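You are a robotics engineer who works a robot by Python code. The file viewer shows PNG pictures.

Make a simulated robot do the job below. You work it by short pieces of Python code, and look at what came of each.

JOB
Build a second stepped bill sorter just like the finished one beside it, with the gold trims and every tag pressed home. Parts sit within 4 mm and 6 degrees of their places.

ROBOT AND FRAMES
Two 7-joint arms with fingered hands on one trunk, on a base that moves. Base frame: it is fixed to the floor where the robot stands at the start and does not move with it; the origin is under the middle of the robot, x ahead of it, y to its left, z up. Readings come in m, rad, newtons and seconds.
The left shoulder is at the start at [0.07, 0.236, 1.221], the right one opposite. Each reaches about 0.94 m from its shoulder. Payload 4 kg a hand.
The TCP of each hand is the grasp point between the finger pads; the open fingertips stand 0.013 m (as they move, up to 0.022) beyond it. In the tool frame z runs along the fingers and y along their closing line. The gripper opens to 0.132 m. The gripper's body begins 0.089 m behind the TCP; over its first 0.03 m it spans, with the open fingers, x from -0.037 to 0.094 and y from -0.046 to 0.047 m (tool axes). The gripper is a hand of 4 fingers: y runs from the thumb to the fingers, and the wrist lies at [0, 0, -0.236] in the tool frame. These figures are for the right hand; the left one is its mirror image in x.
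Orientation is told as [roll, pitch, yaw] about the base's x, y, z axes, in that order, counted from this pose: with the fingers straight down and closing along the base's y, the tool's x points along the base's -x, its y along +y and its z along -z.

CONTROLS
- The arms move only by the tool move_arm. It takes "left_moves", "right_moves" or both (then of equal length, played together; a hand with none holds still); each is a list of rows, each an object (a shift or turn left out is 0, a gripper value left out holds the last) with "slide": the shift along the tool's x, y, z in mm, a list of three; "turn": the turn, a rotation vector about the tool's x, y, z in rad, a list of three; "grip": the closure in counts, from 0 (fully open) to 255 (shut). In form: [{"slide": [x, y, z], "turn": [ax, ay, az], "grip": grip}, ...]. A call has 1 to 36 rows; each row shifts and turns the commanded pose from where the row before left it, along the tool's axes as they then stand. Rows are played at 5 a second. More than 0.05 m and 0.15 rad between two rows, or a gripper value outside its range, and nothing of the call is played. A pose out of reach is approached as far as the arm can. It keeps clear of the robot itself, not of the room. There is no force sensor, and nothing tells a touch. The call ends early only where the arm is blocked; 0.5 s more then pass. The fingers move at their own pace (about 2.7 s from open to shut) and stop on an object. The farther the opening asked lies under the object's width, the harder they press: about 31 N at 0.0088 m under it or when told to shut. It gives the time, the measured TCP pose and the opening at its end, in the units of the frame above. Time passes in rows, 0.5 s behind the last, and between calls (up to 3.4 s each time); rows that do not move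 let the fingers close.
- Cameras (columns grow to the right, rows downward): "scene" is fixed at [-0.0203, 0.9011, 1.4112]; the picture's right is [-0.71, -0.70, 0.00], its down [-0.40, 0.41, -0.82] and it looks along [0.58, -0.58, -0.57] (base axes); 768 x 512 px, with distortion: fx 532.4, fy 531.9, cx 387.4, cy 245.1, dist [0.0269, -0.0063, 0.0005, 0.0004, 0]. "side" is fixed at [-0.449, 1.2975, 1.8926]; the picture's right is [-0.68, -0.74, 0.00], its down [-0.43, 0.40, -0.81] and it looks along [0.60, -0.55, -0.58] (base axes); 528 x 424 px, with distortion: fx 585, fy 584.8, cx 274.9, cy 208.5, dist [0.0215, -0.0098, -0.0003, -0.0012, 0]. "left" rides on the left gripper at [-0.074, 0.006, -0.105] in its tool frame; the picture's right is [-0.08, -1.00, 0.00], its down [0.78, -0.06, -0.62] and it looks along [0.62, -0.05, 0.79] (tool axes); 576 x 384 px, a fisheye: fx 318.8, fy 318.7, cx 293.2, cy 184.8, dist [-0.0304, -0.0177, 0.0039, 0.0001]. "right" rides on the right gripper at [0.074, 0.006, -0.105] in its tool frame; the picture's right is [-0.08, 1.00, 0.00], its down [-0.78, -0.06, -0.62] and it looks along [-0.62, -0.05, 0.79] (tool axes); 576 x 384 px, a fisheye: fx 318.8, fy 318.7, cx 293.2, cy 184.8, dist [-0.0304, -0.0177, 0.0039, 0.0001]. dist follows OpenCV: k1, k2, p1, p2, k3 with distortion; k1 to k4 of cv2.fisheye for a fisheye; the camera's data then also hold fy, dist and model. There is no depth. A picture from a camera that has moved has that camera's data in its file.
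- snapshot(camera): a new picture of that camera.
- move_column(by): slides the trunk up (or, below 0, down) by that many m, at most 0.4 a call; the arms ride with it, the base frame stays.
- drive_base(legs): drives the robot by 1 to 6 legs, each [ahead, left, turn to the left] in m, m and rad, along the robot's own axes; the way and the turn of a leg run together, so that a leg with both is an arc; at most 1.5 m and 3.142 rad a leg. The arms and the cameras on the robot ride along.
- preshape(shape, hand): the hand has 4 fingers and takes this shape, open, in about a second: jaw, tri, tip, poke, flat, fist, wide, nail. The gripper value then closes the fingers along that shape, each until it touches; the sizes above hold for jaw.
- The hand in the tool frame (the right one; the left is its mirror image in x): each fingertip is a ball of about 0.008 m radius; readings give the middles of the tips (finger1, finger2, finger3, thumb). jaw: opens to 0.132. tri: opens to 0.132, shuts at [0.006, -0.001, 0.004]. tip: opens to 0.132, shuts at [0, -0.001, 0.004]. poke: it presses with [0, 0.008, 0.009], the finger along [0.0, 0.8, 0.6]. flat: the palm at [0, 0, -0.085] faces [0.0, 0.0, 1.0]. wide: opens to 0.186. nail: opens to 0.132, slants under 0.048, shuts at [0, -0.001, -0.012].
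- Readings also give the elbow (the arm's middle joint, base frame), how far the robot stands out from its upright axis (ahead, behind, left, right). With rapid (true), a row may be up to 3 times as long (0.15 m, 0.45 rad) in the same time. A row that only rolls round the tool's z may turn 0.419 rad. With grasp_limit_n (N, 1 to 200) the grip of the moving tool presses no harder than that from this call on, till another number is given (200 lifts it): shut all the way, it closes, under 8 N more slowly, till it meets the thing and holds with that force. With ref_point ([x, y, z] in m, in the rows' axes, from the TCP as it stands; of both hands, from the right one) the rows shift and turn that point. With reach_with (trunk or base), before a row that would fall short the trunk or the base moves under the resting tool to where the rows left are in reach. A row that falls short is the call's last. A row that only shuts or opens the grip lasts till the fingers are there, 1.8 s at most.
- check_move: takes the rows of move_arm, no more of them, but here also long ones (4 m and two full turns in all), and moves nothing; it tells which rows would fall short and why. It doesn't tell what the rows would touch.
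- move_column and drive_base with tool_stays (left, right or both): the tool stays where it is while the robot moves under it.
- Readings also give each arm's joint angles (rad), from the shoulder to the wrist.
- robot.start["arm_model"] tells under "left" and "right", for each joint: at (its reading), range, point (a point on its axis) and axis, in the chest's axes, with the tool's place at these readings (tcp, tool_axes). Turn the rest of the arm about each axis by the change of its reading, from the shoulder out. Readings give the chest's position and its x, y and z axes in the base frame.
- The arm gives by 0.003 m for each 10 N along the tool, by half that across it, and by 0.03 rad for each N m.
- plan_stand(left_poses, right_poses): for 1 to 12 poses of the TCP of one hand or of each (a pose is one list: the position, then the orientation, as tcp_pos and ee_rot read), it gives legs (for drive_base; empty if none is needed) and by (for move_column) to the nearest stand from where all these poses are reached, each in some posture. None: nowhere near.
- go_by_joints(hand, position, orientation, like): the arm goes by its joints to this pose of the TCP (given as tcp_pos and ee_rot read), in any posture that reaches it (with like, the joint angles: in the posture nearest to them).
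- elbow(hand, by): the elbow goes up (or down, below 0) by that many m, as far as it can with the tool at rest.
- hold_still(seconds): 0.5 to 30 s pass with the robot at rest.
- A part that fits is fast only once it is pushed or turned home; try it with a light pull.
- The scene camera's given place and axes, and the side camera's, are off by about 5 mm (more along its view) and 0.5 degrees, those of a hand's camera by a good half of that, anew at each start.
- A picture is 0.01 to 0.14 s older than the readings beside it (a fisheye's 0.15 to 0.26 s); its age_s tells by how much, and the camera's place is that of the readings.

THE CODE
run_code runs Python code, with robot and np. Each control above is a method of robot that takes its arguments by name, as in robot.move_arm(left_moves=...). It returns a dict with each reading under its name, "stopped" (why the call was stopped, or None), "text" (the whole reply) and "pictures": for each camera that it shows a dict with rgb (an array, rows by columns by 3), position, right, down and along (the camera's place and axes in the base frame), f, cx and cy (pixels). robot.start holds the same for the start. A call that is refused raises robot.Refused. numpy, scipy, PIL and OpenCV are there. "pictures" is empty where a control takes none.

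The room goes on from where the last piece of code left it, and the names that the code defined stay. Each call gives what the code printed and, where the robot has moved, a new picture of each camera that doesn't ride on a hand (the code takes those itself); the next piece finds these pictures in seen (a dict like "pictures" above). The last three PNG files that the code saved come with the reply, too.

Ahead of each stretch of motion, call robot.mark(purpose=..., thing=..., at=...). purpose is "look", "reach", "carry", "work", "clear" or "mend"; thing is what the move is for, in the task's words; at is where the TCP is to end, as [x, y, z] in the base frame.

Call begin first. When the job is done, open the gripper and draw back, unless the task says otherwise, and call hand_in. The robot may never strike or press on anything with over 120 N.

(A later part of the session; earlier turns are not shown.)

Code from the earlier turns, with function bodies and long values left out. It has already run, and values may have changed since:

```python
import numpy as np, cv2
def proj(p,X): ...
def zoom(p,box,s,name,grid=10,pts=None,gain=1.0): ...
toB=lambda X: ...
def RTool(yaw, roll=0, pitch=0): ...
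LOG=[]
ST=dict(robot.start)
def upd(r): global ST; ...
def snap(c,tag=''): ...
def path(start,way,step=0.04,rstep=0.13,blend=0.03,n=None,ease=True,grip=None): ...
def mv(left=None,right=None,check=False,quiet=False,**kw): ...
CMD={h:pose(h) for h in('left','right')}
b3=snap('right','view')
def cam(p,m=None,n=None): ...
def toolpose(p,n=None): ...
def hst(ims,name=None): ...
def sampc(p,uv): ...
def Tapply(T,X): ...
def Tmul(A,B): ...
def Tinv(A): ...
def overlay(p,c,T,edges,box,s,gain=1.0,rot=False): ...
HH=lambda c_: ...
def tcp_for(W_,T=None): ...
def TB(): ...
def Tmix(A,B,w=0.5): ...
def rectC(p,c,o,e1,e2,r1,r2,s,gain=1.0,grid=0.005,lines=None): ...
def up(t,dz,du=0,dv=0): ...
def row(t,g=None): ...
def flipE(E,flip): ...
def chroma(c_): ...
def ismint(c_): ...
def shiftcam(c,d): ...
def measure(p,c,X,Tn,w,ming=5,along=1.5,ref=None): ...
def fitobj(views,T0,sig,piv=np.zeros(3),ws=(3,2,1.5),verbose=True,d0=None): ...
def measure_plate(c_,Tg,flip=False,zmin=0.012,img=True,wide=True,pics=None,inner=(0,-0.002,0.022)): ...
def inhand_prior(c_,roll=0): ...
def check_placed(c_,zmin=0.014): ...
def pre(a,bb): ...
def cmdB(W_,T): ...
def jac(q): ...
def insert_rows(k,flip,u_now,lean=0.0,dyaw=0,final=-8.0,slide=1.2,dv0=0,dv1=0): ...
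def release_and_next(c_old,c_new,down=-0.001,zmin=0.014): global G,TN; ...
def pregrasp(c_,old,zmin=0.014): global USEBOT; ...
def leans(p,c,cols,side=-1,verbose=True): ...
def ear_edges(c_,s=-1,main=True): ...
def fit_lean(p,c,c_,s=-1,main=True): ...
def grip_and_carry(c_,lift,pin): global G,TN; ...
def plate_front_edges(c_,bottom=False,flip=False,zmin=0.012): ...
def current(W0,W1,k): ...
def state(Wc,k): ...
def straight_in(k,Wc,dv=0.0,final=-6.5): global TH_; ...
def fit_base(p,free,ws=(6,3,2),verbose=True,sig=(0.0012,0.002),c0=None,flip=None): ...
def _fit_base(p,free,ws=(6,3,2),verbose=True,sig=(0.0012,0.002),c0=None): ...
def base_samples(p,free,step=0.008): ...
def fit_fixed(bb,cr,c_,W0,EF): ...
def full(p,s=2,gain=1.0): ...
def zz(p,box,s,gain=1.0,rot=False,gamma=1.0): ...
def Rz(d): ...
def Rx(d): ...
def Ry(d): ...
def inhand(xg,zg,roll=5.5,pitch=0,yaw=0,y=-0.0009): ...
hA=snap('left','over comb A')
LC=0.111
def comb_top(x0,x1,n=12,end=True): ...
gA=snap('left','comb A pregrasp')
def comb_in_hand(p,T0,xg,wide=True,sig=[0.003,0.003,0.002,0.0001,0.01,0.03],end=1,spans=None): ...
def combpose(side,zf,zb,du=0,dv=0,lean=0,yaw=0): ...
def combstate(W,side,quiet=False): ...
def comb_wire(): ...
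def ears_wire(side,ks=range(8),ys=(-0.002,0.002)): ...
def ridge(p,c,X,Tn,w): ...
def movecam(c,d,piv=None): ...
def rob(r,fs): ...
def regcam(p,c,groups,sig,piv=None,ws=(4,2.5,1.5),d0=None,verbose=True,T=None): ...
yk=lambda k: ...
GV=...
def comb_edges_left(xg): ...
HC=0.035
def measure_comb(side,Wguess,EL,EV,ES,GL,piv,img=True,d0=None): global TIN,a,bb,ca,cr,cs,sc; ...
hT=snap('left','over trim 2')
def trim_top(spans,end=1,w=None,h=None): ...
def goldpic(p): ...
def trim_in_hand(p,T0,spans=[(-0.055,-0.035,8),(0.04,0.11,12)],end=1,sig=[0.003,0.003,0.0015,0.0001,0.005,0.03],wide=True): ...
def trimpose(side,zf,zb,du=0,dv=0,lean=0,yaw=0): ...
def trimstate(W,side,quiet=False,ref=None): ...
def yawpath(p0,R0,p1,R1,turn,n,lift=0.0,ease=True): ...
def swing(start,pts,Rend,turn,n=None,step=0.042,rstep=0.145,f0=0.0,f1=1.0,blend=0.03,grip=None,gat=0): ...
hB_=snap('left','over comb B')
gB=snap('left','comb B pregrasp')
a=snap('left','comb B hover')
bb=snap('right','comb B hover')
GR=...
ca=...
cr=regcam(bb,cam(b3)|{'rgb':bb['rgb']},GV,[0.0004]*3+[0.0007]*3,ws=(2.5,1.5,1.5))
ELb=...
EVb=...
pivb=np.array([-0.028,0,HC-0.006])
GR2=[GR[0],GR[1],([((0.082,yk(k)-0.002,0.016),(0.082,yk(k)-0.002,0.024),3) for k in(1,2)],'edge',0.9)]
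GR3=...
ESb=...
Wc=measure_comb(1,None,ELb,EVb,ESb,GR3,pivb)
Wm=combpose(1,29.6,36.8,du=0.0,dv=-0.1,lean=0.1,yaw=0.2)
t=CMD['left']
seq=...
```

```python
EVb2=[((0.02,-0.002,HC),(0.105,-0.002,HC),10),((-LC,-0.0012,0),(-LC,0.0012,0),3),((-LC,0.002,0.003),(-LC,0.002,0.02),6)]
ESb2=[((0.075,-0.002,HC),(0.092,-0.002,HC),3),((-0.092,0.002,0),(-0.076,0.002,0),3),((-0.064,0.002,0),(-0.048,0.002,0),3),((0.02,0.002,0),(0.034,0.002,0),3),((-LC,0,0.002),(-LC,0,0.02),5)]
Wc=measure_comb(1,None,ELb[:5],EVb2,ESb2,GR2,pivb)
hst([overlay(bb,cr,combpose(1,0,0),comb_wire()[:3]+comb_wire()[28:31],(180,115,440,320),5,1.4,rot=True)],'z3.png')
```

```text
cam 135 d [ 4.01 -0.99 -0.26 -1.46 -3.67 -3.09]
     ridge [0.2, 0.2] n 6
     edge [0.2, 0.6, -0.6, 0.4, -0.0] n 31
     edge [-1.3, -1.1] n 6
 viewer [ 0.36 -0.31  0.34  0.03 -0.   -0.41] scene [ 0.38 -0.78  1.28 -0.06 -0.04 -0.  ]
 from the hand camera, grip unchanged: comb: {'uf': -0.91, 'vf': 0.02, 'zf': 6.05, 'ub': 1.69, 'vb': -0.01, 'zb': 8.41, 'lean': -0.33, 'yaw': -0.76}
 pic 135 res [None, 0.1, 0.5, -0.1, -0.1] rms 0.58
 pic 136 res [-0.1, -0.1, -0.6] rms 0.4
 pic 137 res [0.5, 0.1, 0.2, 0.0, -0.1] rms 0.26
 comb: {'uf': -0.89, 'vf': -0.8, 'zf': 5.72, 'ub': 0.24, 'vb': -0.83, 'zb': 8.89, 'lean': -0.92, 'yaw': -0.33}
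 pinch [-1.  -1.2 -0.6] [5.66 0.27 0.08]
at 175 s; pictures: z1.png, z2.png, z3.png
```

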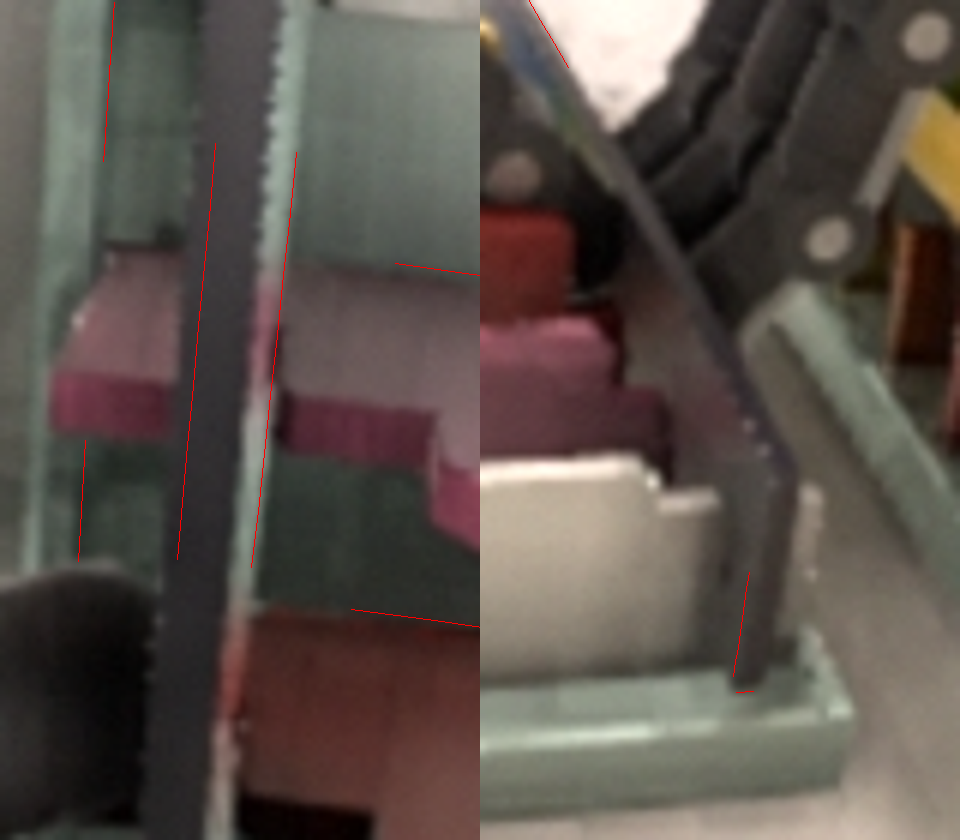

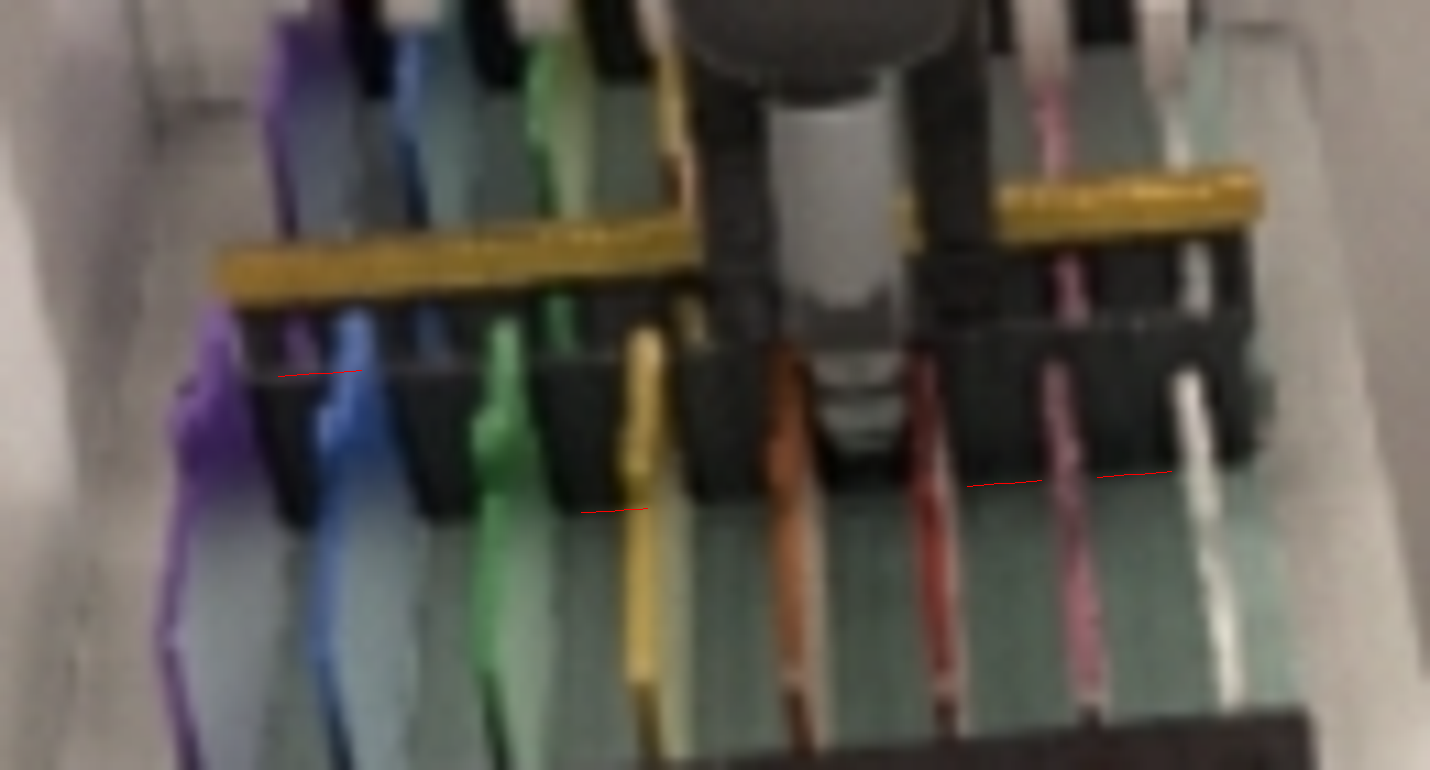

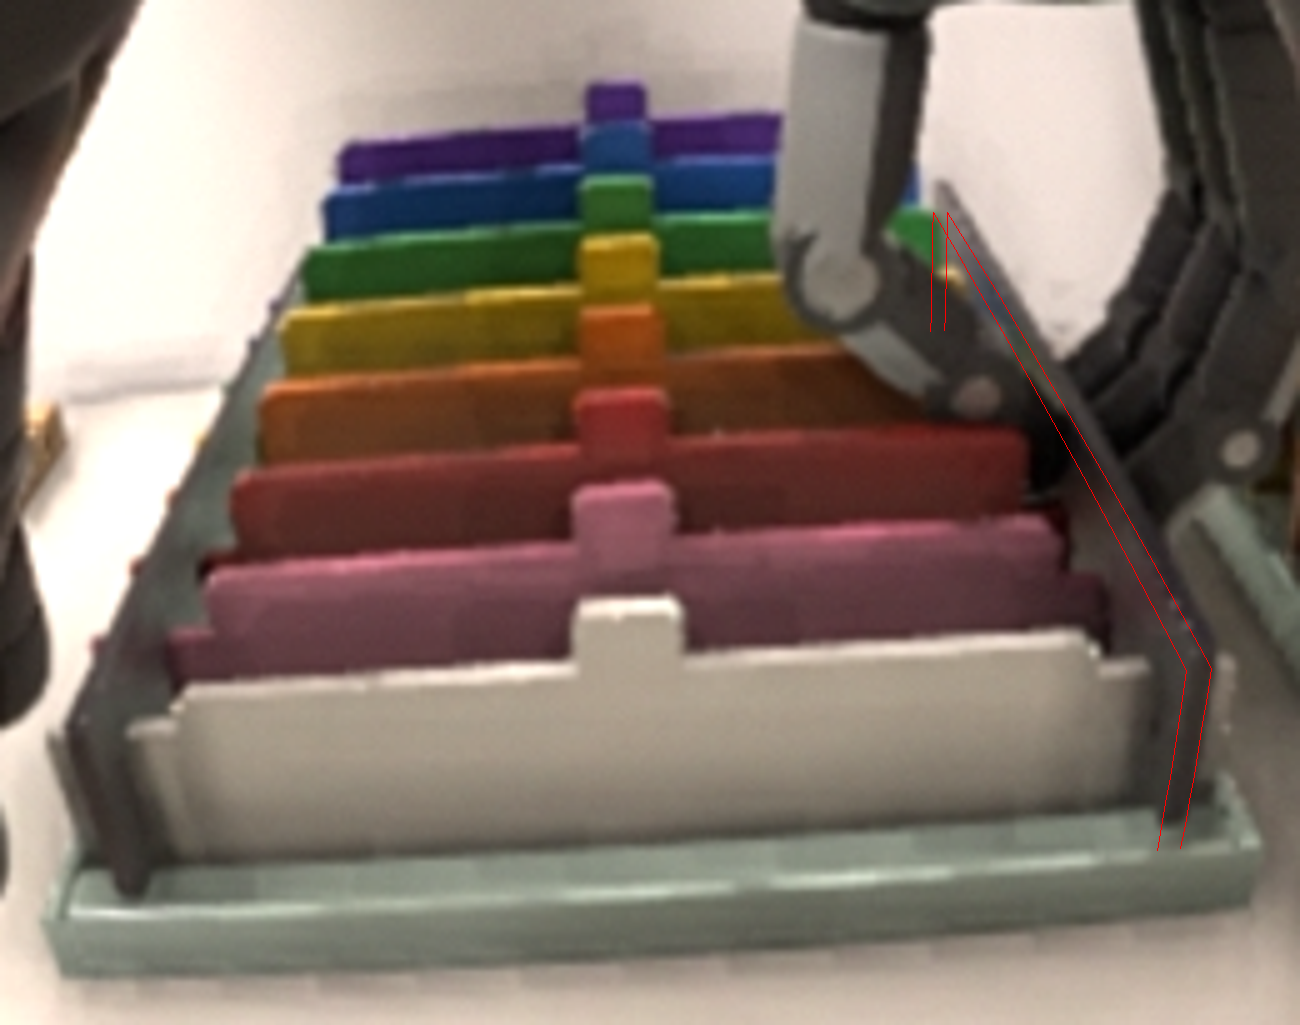

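```python
t=tcp_for(combpose(1,5.8,4.5,du=0,dv=-0.3,lean=0.1,yaw=0.2))
mv(left=[row(t),row(t),row(t,237)],quiet=True)
top=(np.array([0.600,0.765,0.925]),RTool(270))
robot.mark(purpose='clear',thing='comb',at=list(toB(top[0])))
mv(left=[row(up(t,0.008)),row(up(t,0.028)),row((t[0]+[-0.004,0.002,0.055],Tmix(t,top,0.5)[1])),row(top)])
r=upd(robot.preshape(shape='nail',hand='left')); print(r['text'][:1500])
```

```text
left T [0.5993 0.7643 0.9233] rpyT [  0.23  -0.06 -89.9 ] gap 0.0114 q [1.742, 0.204, -1.972, 1.337, -1.243, 0.243, 1.585] elb [0.33 0.69 1.32]
   err mm [-0.7 -0.7 -1.7] deg [-0.06 -0.23  0.1 ] rows 4 t 178.3
time: 179.2
left_tcp_pos: [0.9297, 0.2823, 0.9231]
left_ee_rot: [0.004, -0.001, -2.181]
left_finger_gap: 0.1316
left_shape: nail
left_fingertips: [[-0.023, 0.0972, -0.0075], [-0.0002, 0.0732, 0.0061], [0.0234, 0.0951, -0.0061], [0.0001, -0.0701, 0.006]]
left_joint angles: [1.74, 0.202, -1.972, 1.333, -1.243, 0.244, 1.583]
left_elbow: [0.6677, 0.3769, 1.3169]
right_tcp_pos: [0.7832, 0.1751, 0.8994]
right_ee_rot: [0.004, -0.316, 0.958]
right_finger_gap: 0.132
right_shape: jaw
right_fingertips: [[0.0223, 0.0745, 0.0045], [-0.0005, 0.0735, 0.0056], [-0.0226, 0.0737, 0.0052], [0.0001, -0.0758, 0.0045]]
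right_joint angles: [1.908, 0.01, -2.122, 2.101, -0.934, -0.283, 1.566]
right_elbow: [0.9002, -0.0541, 1.3695]
trunk travel left (down, up): [-0.752, 0.188]
robot x, y, heading: [0.4428, -0.0656, 0.517]
stands out: [0.668, 0.288, 0.357, 0.305]
chest position: [0.4495, -0.0651, 1.269]
chest axes: [[0.8694, 0.4941, -0.004], [-0.4941, 0.8694, -0.0003], [0.0033, 0.0023, 1.0]]
at 179 s; pictures: scene, side
```

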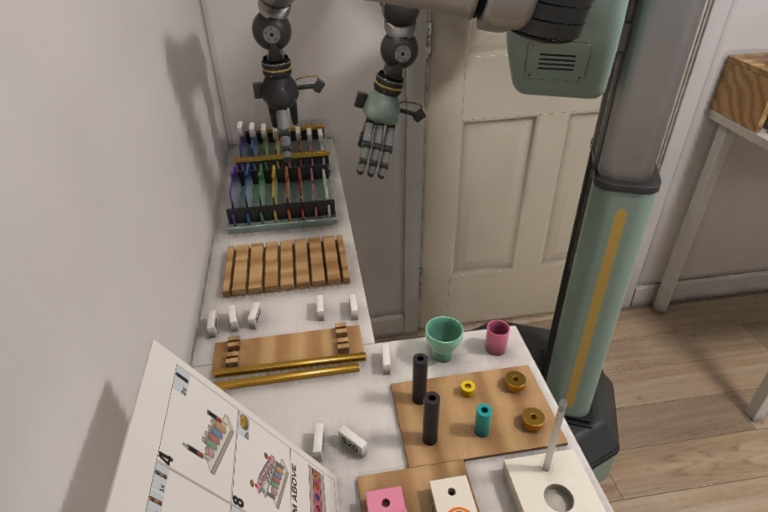

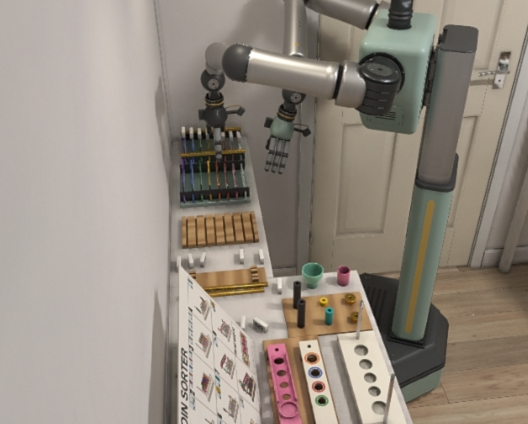

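```python
robot.mark(purpose='mend',thing='gold trim',at=list(toB(np.array([0.02,0.794,0.81]))))
t=CMD['left']; w=(np.array([0.52,0.765,0.93]),RTool(270))
mv(left=path(t,[w],n=9,grip=216),grasp_limit_n=22); print(np.array(ST['left_fingertips']))
```

```text
left T [0.5205 0.765  0.9286] rpyT [  0.23  -0.06 -89.96] gap 0.0268 q [1.77, 0.443, -1.958, 1.599, -1.258, 0.168, 1.593] elb [0.25 0.71 1.32]
   err mm [ 0.5 -0.  -1.4] deg [-0.06 -0.23  0.04] rows 9 t 181.5
[[-0.0228  0.0992 -0.0087]
 [-0.0009  0.0183 -0.0107]
 [ 0.0221  0.1032 -0.0114]
 [-0.0003 -0.0258 -0.0134]]
at 182 s; pictures: scene, side
```

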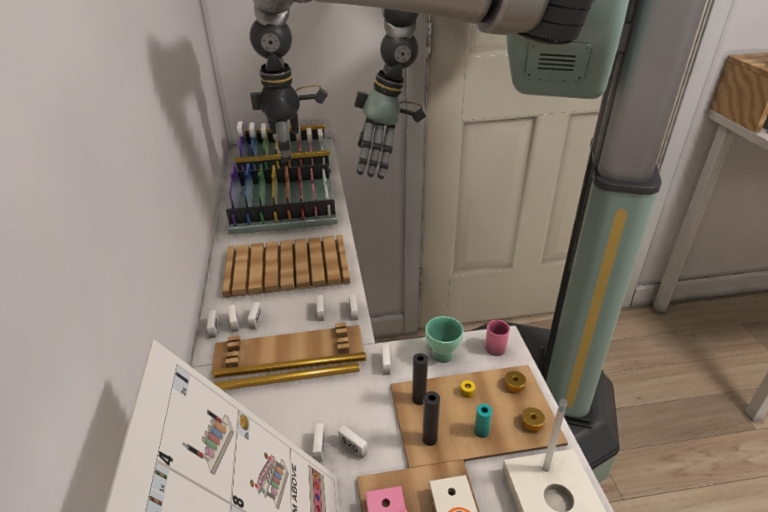

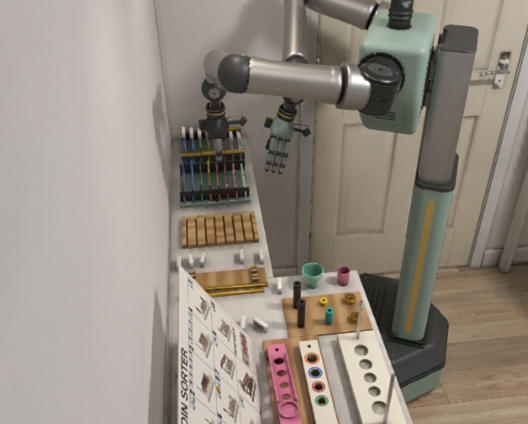

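```python
bb=snap('right','nail shape'); a=snap('left','nail shape'); bbB=bb; aB=a
cr=regcam(bb,cam(b3)|{'rgb':bb['rgb']},GV,[0.0004]*3+[0.0007]*3,ws=(2.5,1.5,1.5))
r=upd(robot.check_move(left_moves=[{}])) if False else None
print(np.array(ST['left_fingertips']),ST['left_finger_gap'])
hst([overlay(bb,cr,[combpose(1,0,0),combpose(-1,0,0)],[comb_wire()[:3]+comb_wire()[28:31]]*2,(160,115,450,384),4,1.3,rot=True)],'z1.png')
tp=toolpose(a)
hst([rectC(bb,cr,tp[0],tp[1][:,1],-tp[1][:,2],(-0.07,0.11),(-0.02,0.07),8000,gain=1.4,grid=0.01)],'z2.png')
hst([zz(a,(0,0,576,384),2.2,1.0,False,0.8)],'z3.png')
```

```text
cam 138 d [ 0.02 -0.27  0.39  0.09  0.2  -0.19]
     edge [-0.0, -0.0, -0.2, 0.3, -0.3, -0.0] n 52
[[-0.0228  0.0992 -0.0087]
 [-0.0009  0.0183 -0.0107]
 [ 0.0221  0.1032 -0.0114]
 [-0.0003 -0.0258 -0.0134]] 0.0268
at 182 s; pictures: z1.png, z2.png, z3.png
```

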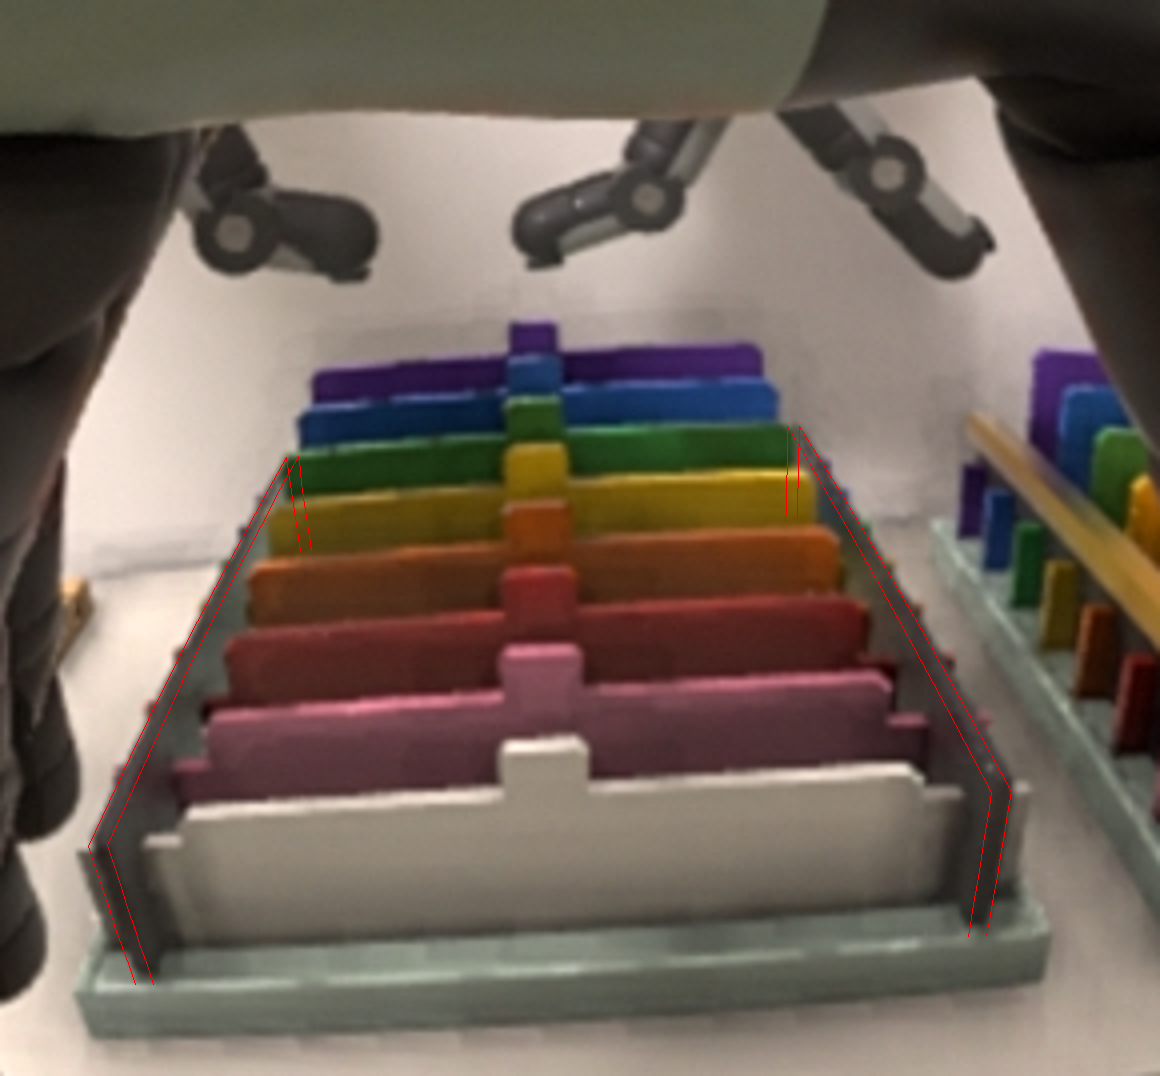

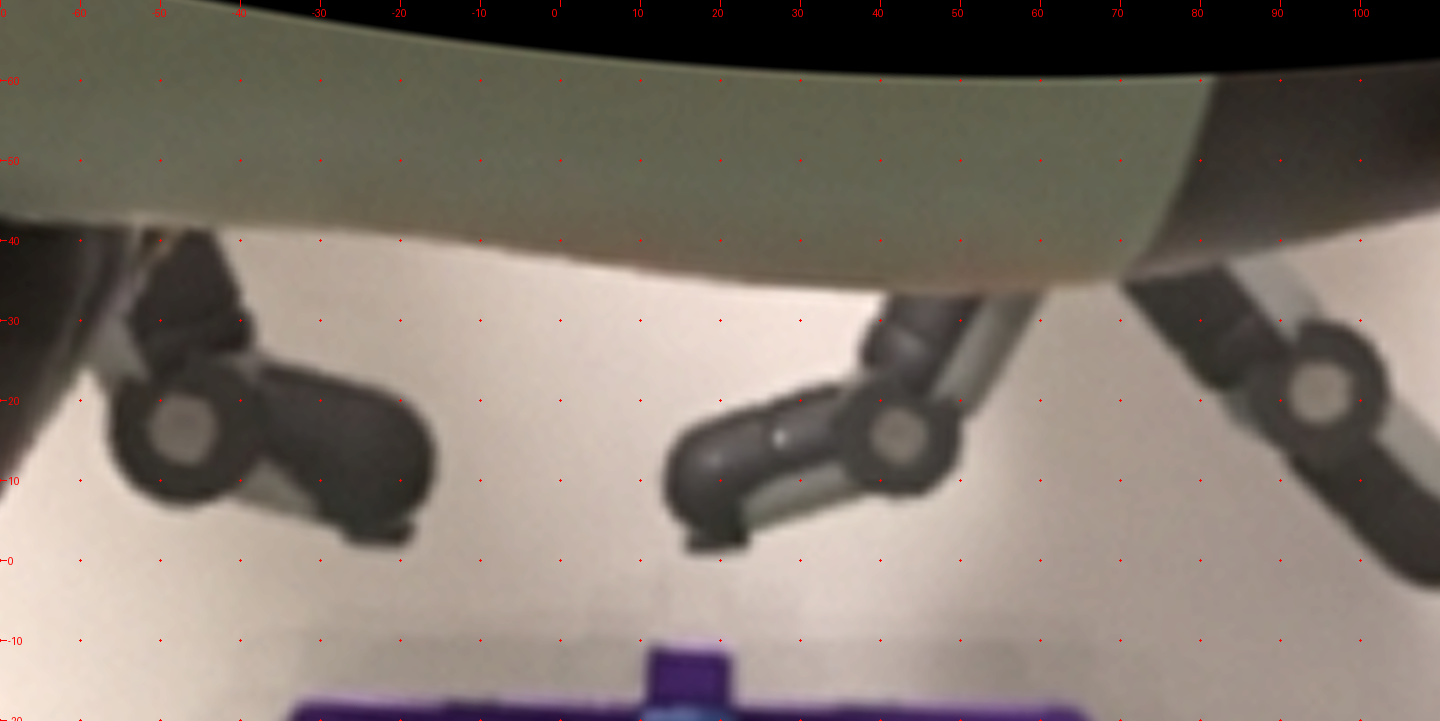

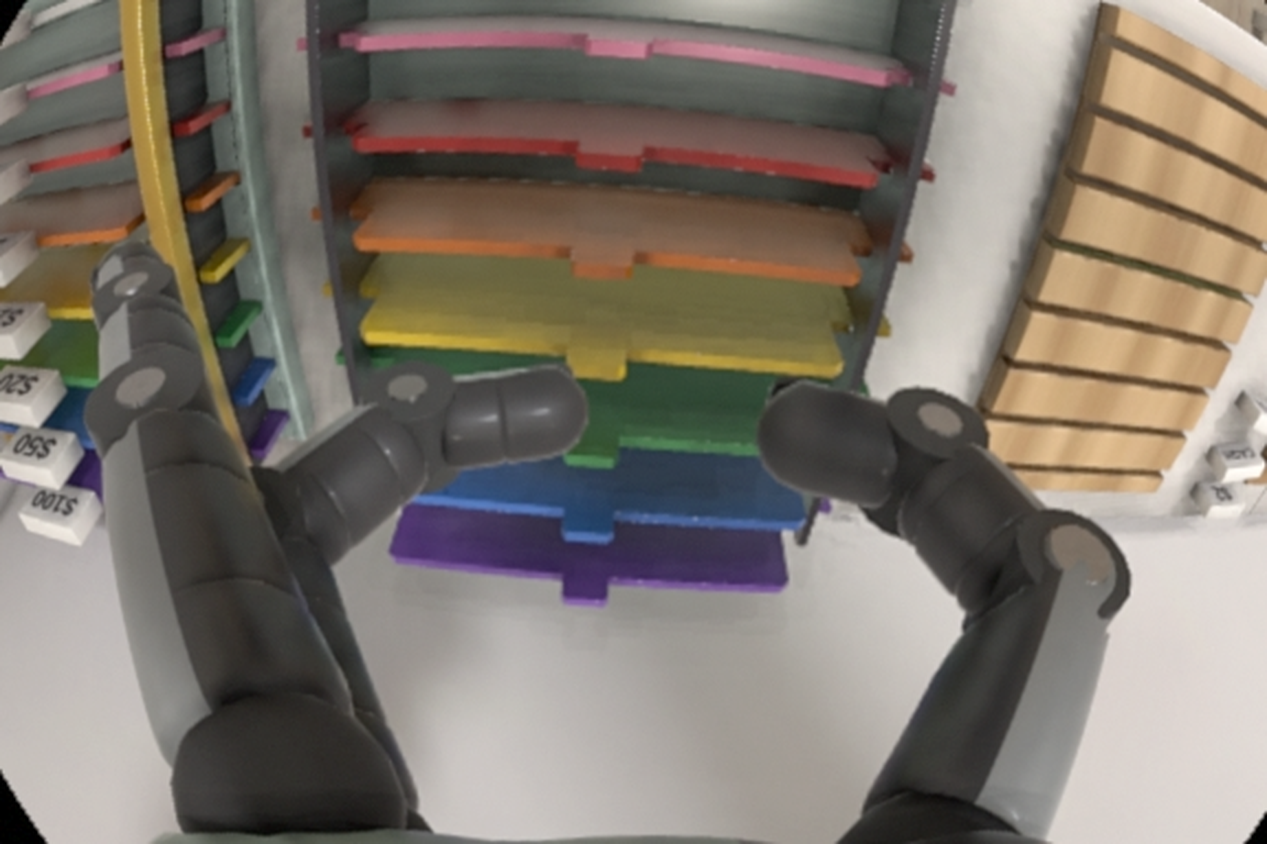

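```python
def strip_edges(p,vs,u0,u1,z=0.805):
    """for each v: the gold runs along u on the plane z"""
    gp=goldpic(p); c=cam(p); out=[]
    us=np.arange(u0,u1,0.0001)
    for v in vs:
        pr=np.mean([sampc(gp,proj(c,np.c_[us,np.full(len(us),v+dv),np.full(len(us),z)]))[:,0] for dv in np.linspace(-0.004,0.004,9)],0)
        m=pr>100; e=np.where(m[1:]!=m[:-1])[0]; out.append(np.round(us[e]*1000,1).tolist())
    return out
for p in(hB_,gB):
    print(p['id'],cam(p)['position'])
    for v,e in zip((0.71,0.73,0.75,0.77,0.86,0.88),strip_edges(p,(0.71,0.73,0.75,0.77,0.86,0.88),0.005,0.046)): print('  ',v,e)
for p,u0,u1,vs in((hT,-0.03,0.04,(0.68,0.70,0.80,0.82)),(LOG[115],-0.03,0.04,(0.68,0.70,0.80,0.82)),(hA,-0.03,0.04,(0.76,0.78,0.80)),(gA,-0.03,0.04,(0.76,0.78,0.80))):
    print(p['id'],cam(p)['position'])
    for v,e in zip(vs,strip_edges(p,vs,u0,u1)): print('  ',v,e)
hst([rectC(p,cam(p),[0,0,0.805],[1,0,0],[0,1,0],(-0.01,0.125),(0.65,0.93),3400,gain=1.0,grid=0.01) for p in(hB_,gB,snap('scene','trims'))],'z1.png')
```

```text
123 [0.0617 0.6833 0.9944]
   0.71 [13.7, 24.8, 34.6, 45.2]
   0.73 [13.8, 25.0, 35.1]
   0.75 [14.0, 25.1, 35.8]
   0.77 [14.1, 25.1, 36.4]
   0.86 [39.4]
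   0.88 [15.4, 24.9, 40.0]
125 [0.0597 0.6818 0.9376]
   0.71 [13.4, 25.1, 34.1, 44.8]
   0.73 [13.6, 25.4, 34.8, 45.5]
   0.75 [13.7, 25.4, 35.4]
   0.77 [13.9, 22.1]
   0.86 [14.9, 24.6, 39.2]
   0.88 [15.2, 24.6, 40.0]
112 [-0.0076  0.8483  0.9643]
   0.68 [-23.4, -13.5, 14.6, 24.3]
   0.7 [-22.3, -12.4]
   0.8 [-17.5, -6.9, 15.3, 25.9]
   0.82 [-16.4, -5.6, 15.2, 26.4]
115 [-0.0064  0.8485  0.9177]
   0.68 [-22.9, -13.3, 16.2, 25.8]
   0.7 [-22.0, -12.1, 16.1, 26.0]
   0.8 [-17.3, -7.1, 15.5, 26.9]
   0.82 [-16.5, -6.1, 15.6, 21.9, 22.3, 26.8]
96 [0.0986 0.8292 0.9961]
   0.76 [-21.3, -12.6, -12.4, -7.1, 13.2, 18.8, 21.3, 21.9, 22.2, 26.1]
   0.78 [-20.2, -6.1, 13.4, 26.1]
   0.8 [-19.2, -4.9, 13.6, 26.2]
98 [0.104  0.8309 0.9421]
   0.76 [-21.1, -4.7, 13.2, 19.3, 22.0, 28.0]
   0.78 [-20.1, -3.7, 13.3, 27.9]
   0.8 [-19.2, -2.7, 13.4, 28.0]
at 182 s; pictures: z1.png
```

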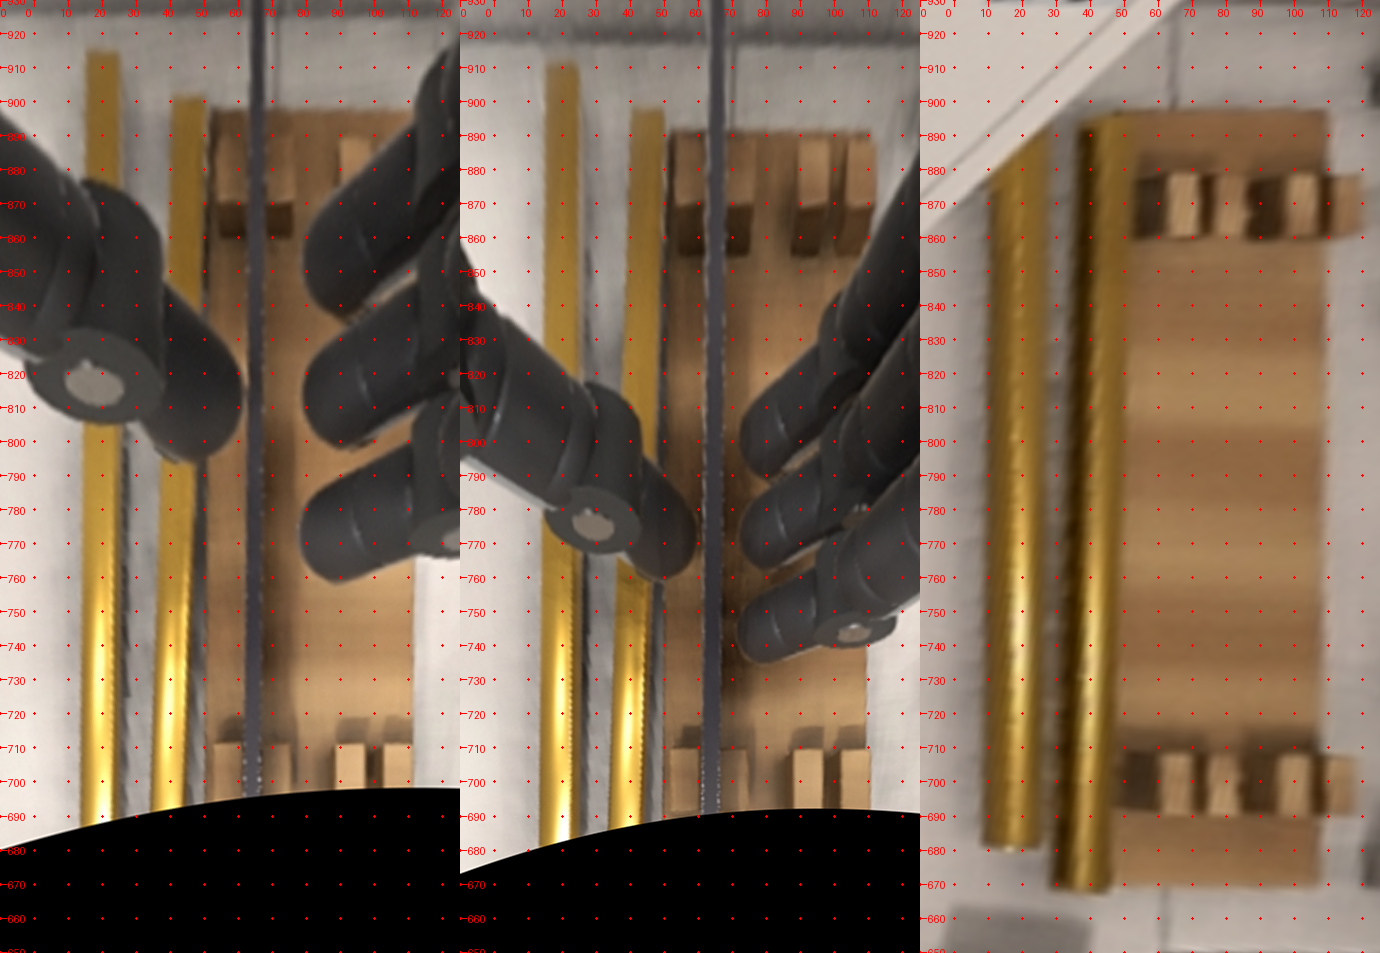

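```python
PAD=np.array([0,0.101,-0.010])
def padpose(u,v,z,R,pad=None): 
    pad=PAD if pad is None else pad
    return (np.array([u,v,z])-R@pad,R)
RP=Ry(-12)@RTool(90)
hP=padpose(0.0276,0.79,0.815+0.022,RP); print(hP[0],RP@PAD)
t=CMD['left']
seq=swing(t,[[0.40,0.77,0.955],[hP[0][0]+0.03,0.785,0.92],hP[0]+[0,0,0.012]],RP,-180,f0=0.04,f1=0.96)+[row(up(hP,0.003)),row(hP)]
# lowest fingertip along the way
for r_ in seq[::3]: print(np.round(r_[0],3),np.round(r_[0]+r_[1]@PAD,3))
r=mv(left=seq,check=True)
```

```text
[0.1285 0.79   0.8482] [-0.1009  0.     -0.0112]
[0.511 0.765 0.932] [0.612 0.765 0.942]
[0.458 0.768 0.943] [0.553 0.732 0.95 ]
[0.405 0.77  0.952] [0.476 0.698 0.957]
[0.351 0.773 0.948] [0.387 0.678 0.95 ]
[0.298 0.776 0.94 ] [0.291 0.675 0.939]
[0.244 0.78  0.932] [0.196 0.691 0.928]
[0.191 0.783 0.925] [0.11  0.722 0.918]
[0.149 0.787 0.9  ] [0.05  0.765 0.89 ]
[0.128 0.79  0.86 ] [0.028 0.79  0.849]
every row is in reach
left fingertips at the last pose, as now bent (base frame): [[0.49, 0.648, 0.834], [0.541, 0.584, 0.853], [0.46, 0.612, 0.837], [0.575, 0.561, 0.864]]
at 182 s; pictures: scene, side
```

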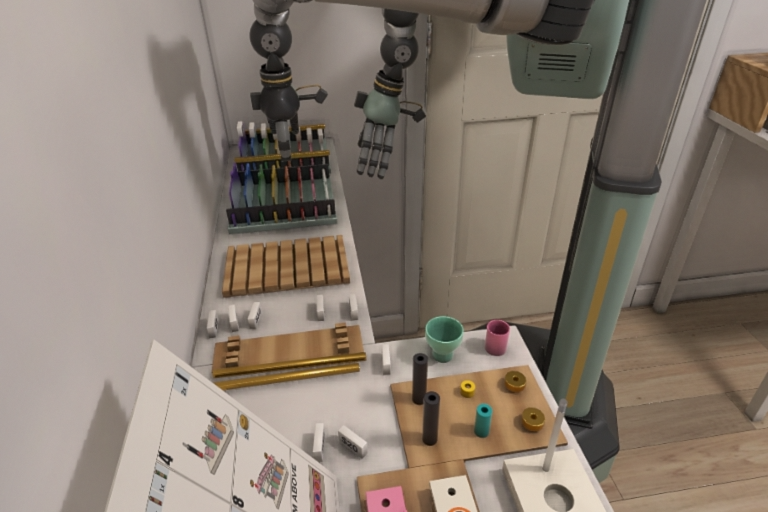

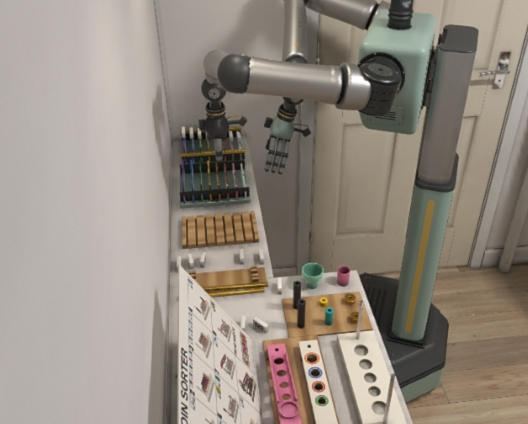

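```python
robot.mark(purpose='mend',thing='gold trim',at=list(toB(padpose(0.0276,0.79,0.815,RP)[0])))
mv(left=seq); print(np.array(ST['left_fingertips']))
```

```text
left T [0.1278 0.788  0.846 ] rpyT [-12.26   0.11  90.18] gap 0.0202 q [1.869, 1.504, -2.264, 1.74, -1.044, 0.119, -2.471] elb [-0.07  0.56  1.27]
   err mm [-0.7 -2.  -2.2] deg [-0.11 -0.26  0.18] rows 27 t 187.4
[[-0.0226  0.1029 -0.0119]
 [-0.0009  0.0183 -0.0107]
 [ 0.0228  0.1018 -0.0104]
 [-0.0004 -0.0204 -0.0123]]
at 187 s; pictures: scene, side
```

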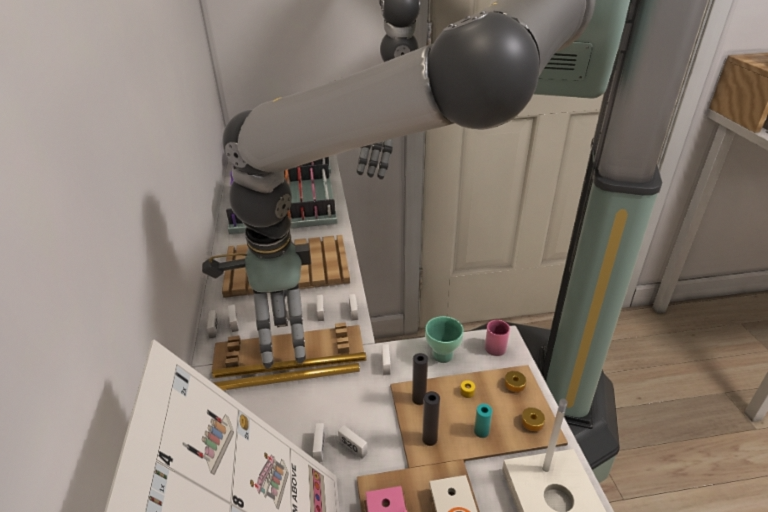

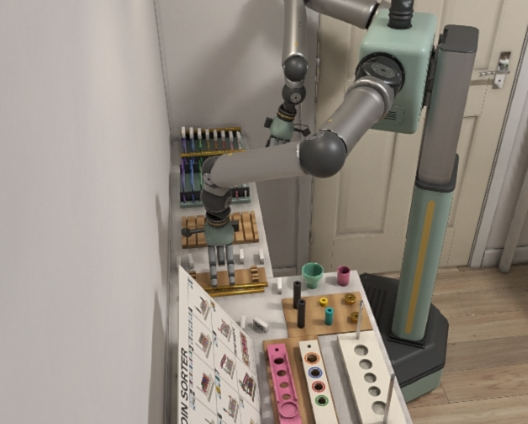

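```python
a=snap('left','pads hover'); sc=snap('scene','pads hover'); tp=toolpose(a)
tips=Tapply(tp,np.array(ST['left_fingertips'])); print(tips); print(cam(a)['position'])
for v,e in zip((0.70,0.82,0.84),strip_edges(a,(0.70,0.82,0.84),0.0,0.06)): print('  ',v,e)
zoom(a,(0,0,400,384),3,'z1.png',grid=20,pts=[tuple(x) for x in proj(cam(a),tips)],gain=1.1)
zoom(sc,(220,320,380,400),8,'z2.png',grid=10,pts=[tuple(x) for x in proj(cam(sc),tips)],gain=1.4)
```

```text
[[0.0235 0.8115 0.8372]
 [0.1065 0.7899 0.8539]
 [0.025  0.7661 0.8359]
 [0.144  0.7895 0.8636]]
[0.0994 0.8625 0.9464]
   0.7 [54.3]
   0.82 [12.9, 27.2, 36.6, 49.2, 51.6]
   0.84 [13.0, 27.3, 37.0, 50.0, 50.6]
at 187 s; pictures: z1.png, z2.png
```

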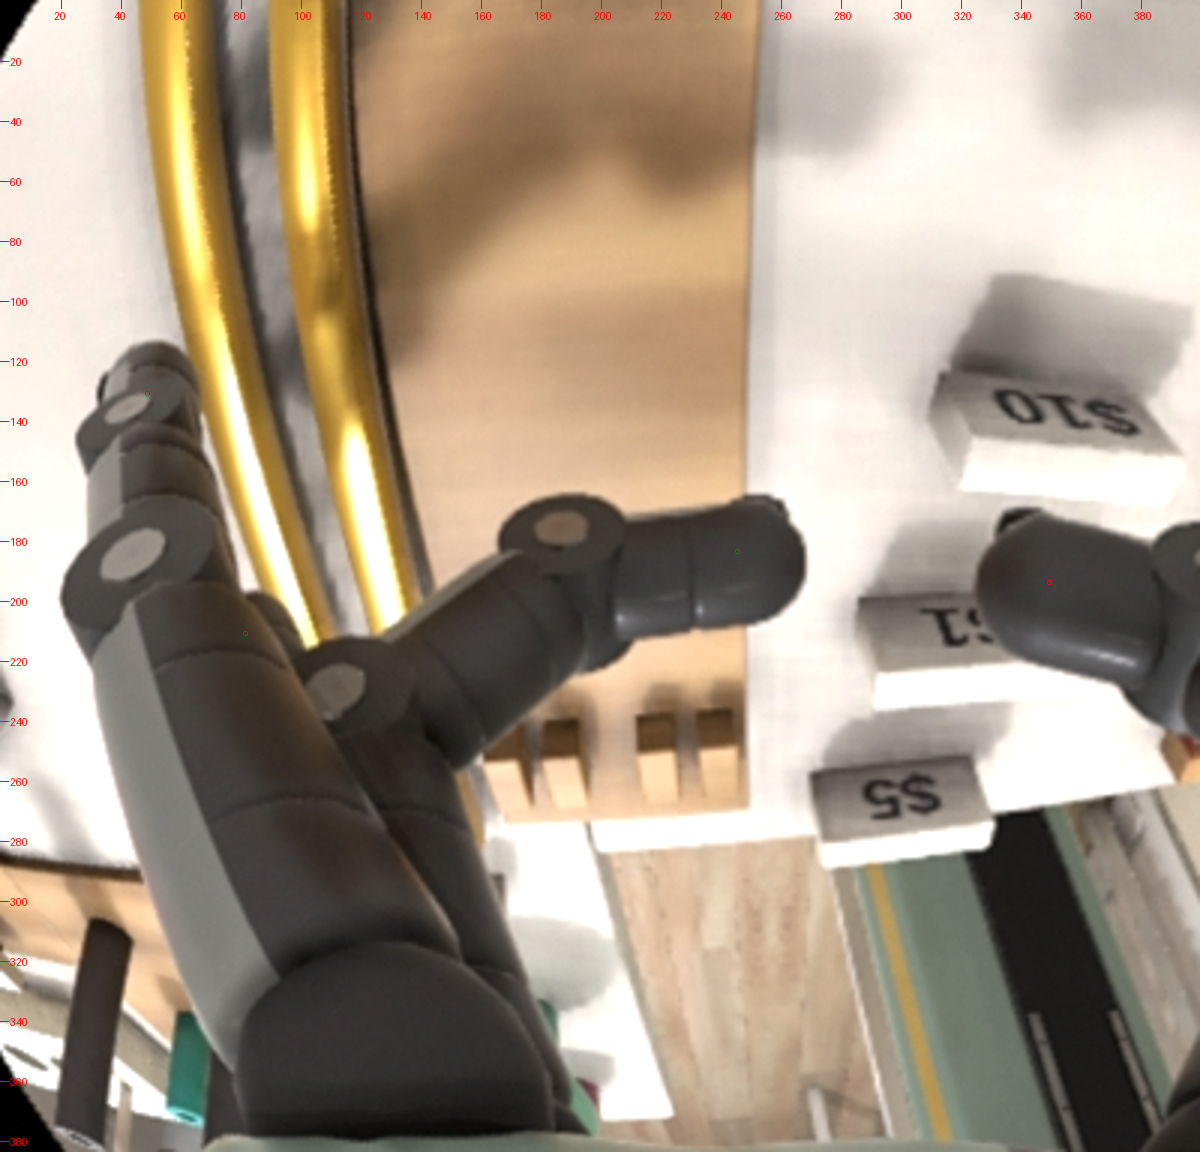

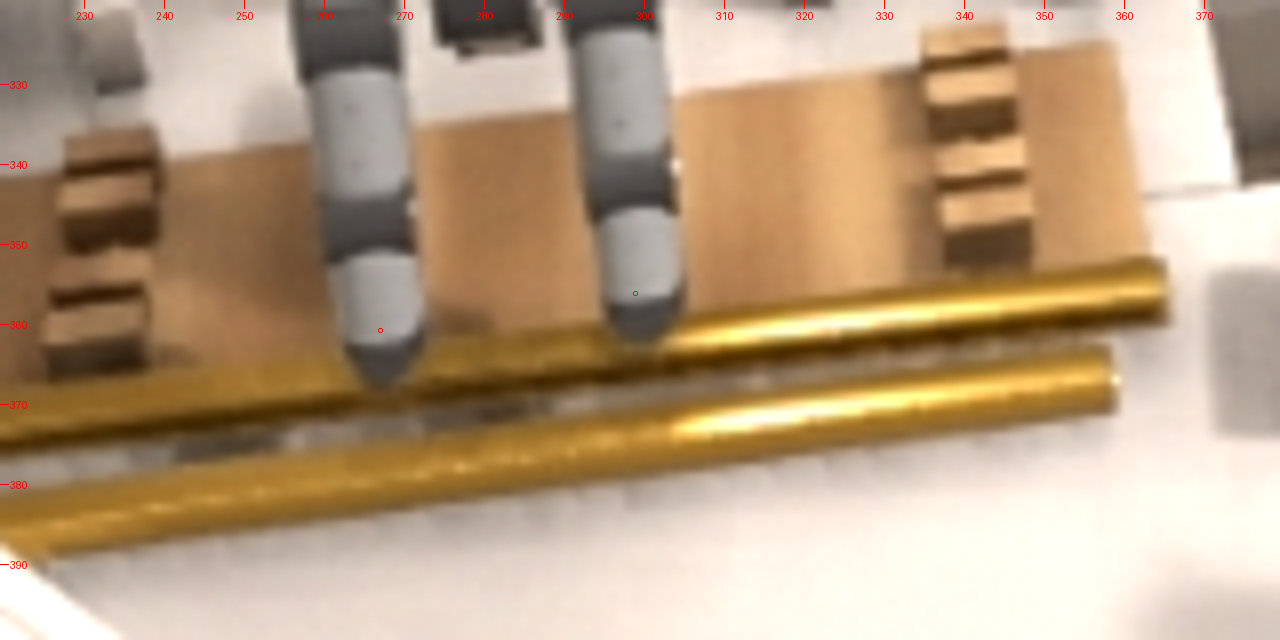

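```python
PAD=np.array([0,0.1024,-0.0111]); now=CMD['left'][0]+CMD['left'][1]@PAD; seen=np.array([0.0246,0.789,0.8358]); OFFP=now-seen; print(OFFP)
def pp(u,z,yaw=0,v=0.789): return padpose(u+OFFP[0],v+OFFP[1],z+OFFP[2],Rz(yaw)@Rx(-0.8)@RP)
seq=[row(pp(0.0275,0.826,-1)),row(pp(0.028,0.818,-1)),row(pp(0.028,0.815,-1))]+[row(pp(u,0.815,-1)) for u in(0.024,0.014,0.002,-0.007,-0.009)]+[row(pp(-0.007,0.822,-1)),row(pp(0.015,0.826,-2)),row(pp(0.036,0.826,-2.5)),row(pp(0.040,0.824,-2.5)),row(pp(0.040,0.8205,-2.5))]
mv(left=seq); print(np.array(ST['left_fingertips']))
```

```text
[0.0014 0.001  0.002 ]
left T [0.1426 0.7845 0.8293] rpyT [-12.09   1.09  87.94] gap 0.0202 q [1.707, 1.452, -2.152, 1.728, -1.011, 0.122, -2.471] elb [-0.06  0.57  1.26]
   err mm [-1.1 -1.2 -3.6] deg [-0.29 -0.08  0.44] rows 13 t 190.4
[[-0.0224  0.1025 -0.0113]
 [-0.0009  0.0183 -0.0107]
 [ 0.0227  0.1012 -0.0098]
 [-0.0004 -0.0204 -0.0123]]
at 190 s; pictures: scene, side
```

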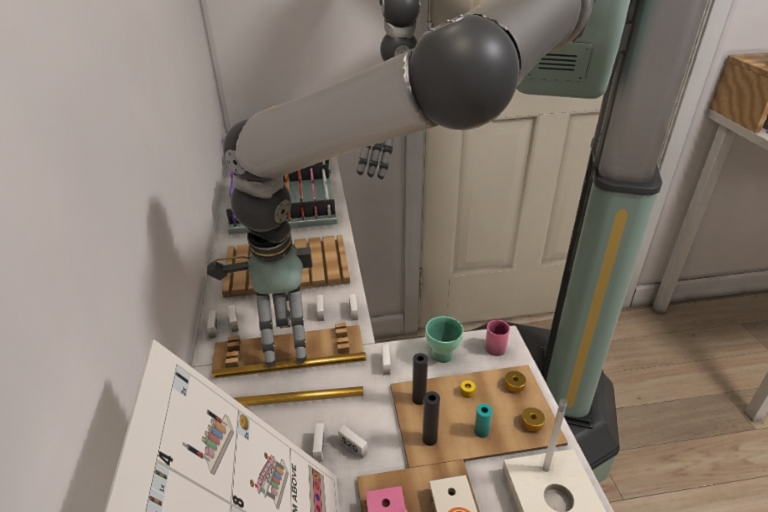

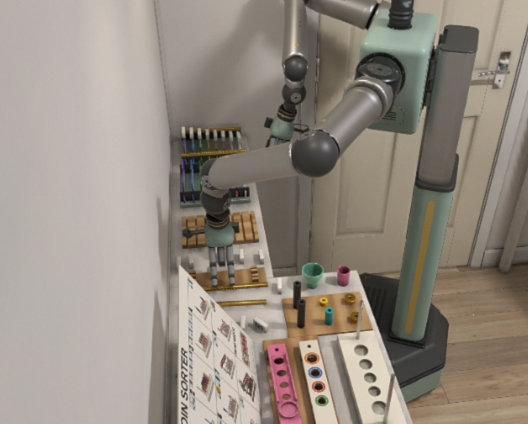

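```python
a=snap('left','pads over trim 2'); sc=snap('scene','pads over trim 2'); tp=toolpose(a)
tips=Tapply(tp,np.array(ST['left_fingertips'])); print(tips); print(cam(a)['position'])
for v,e in zip((0.70,0.83,0.845),strip_edges(a,(0.70,0.83,0.845),-0.04,0.06)): print('  ',v,e)
zoom(a,(0,0,260,300),4,'z1.png',grid=20,pts=[tuple(x) for x in proj(cam(a),tips)],gain=1.1)
zoom(sc,(220,330,380,410),8,'z2.png',grid=10,pts=[tuple(x) for x in proj(cam(sc),tips)],gain=1.4)
```

```text
[[0.0412 0.8107 0.8205]
 [0.1228 0.7865 0.8379]
 [0.0411 0.7655 0.8202]
 [0.1603 0.7847 0.8475]]
[0.1189 0.8611 0.9289]
   0.7 [-31.0, -30.0]
   0.83 [38.0, 53.7, 56.4]
   0.845 [38.5]
at 190 s; pictures: z1.png, z2.png
```

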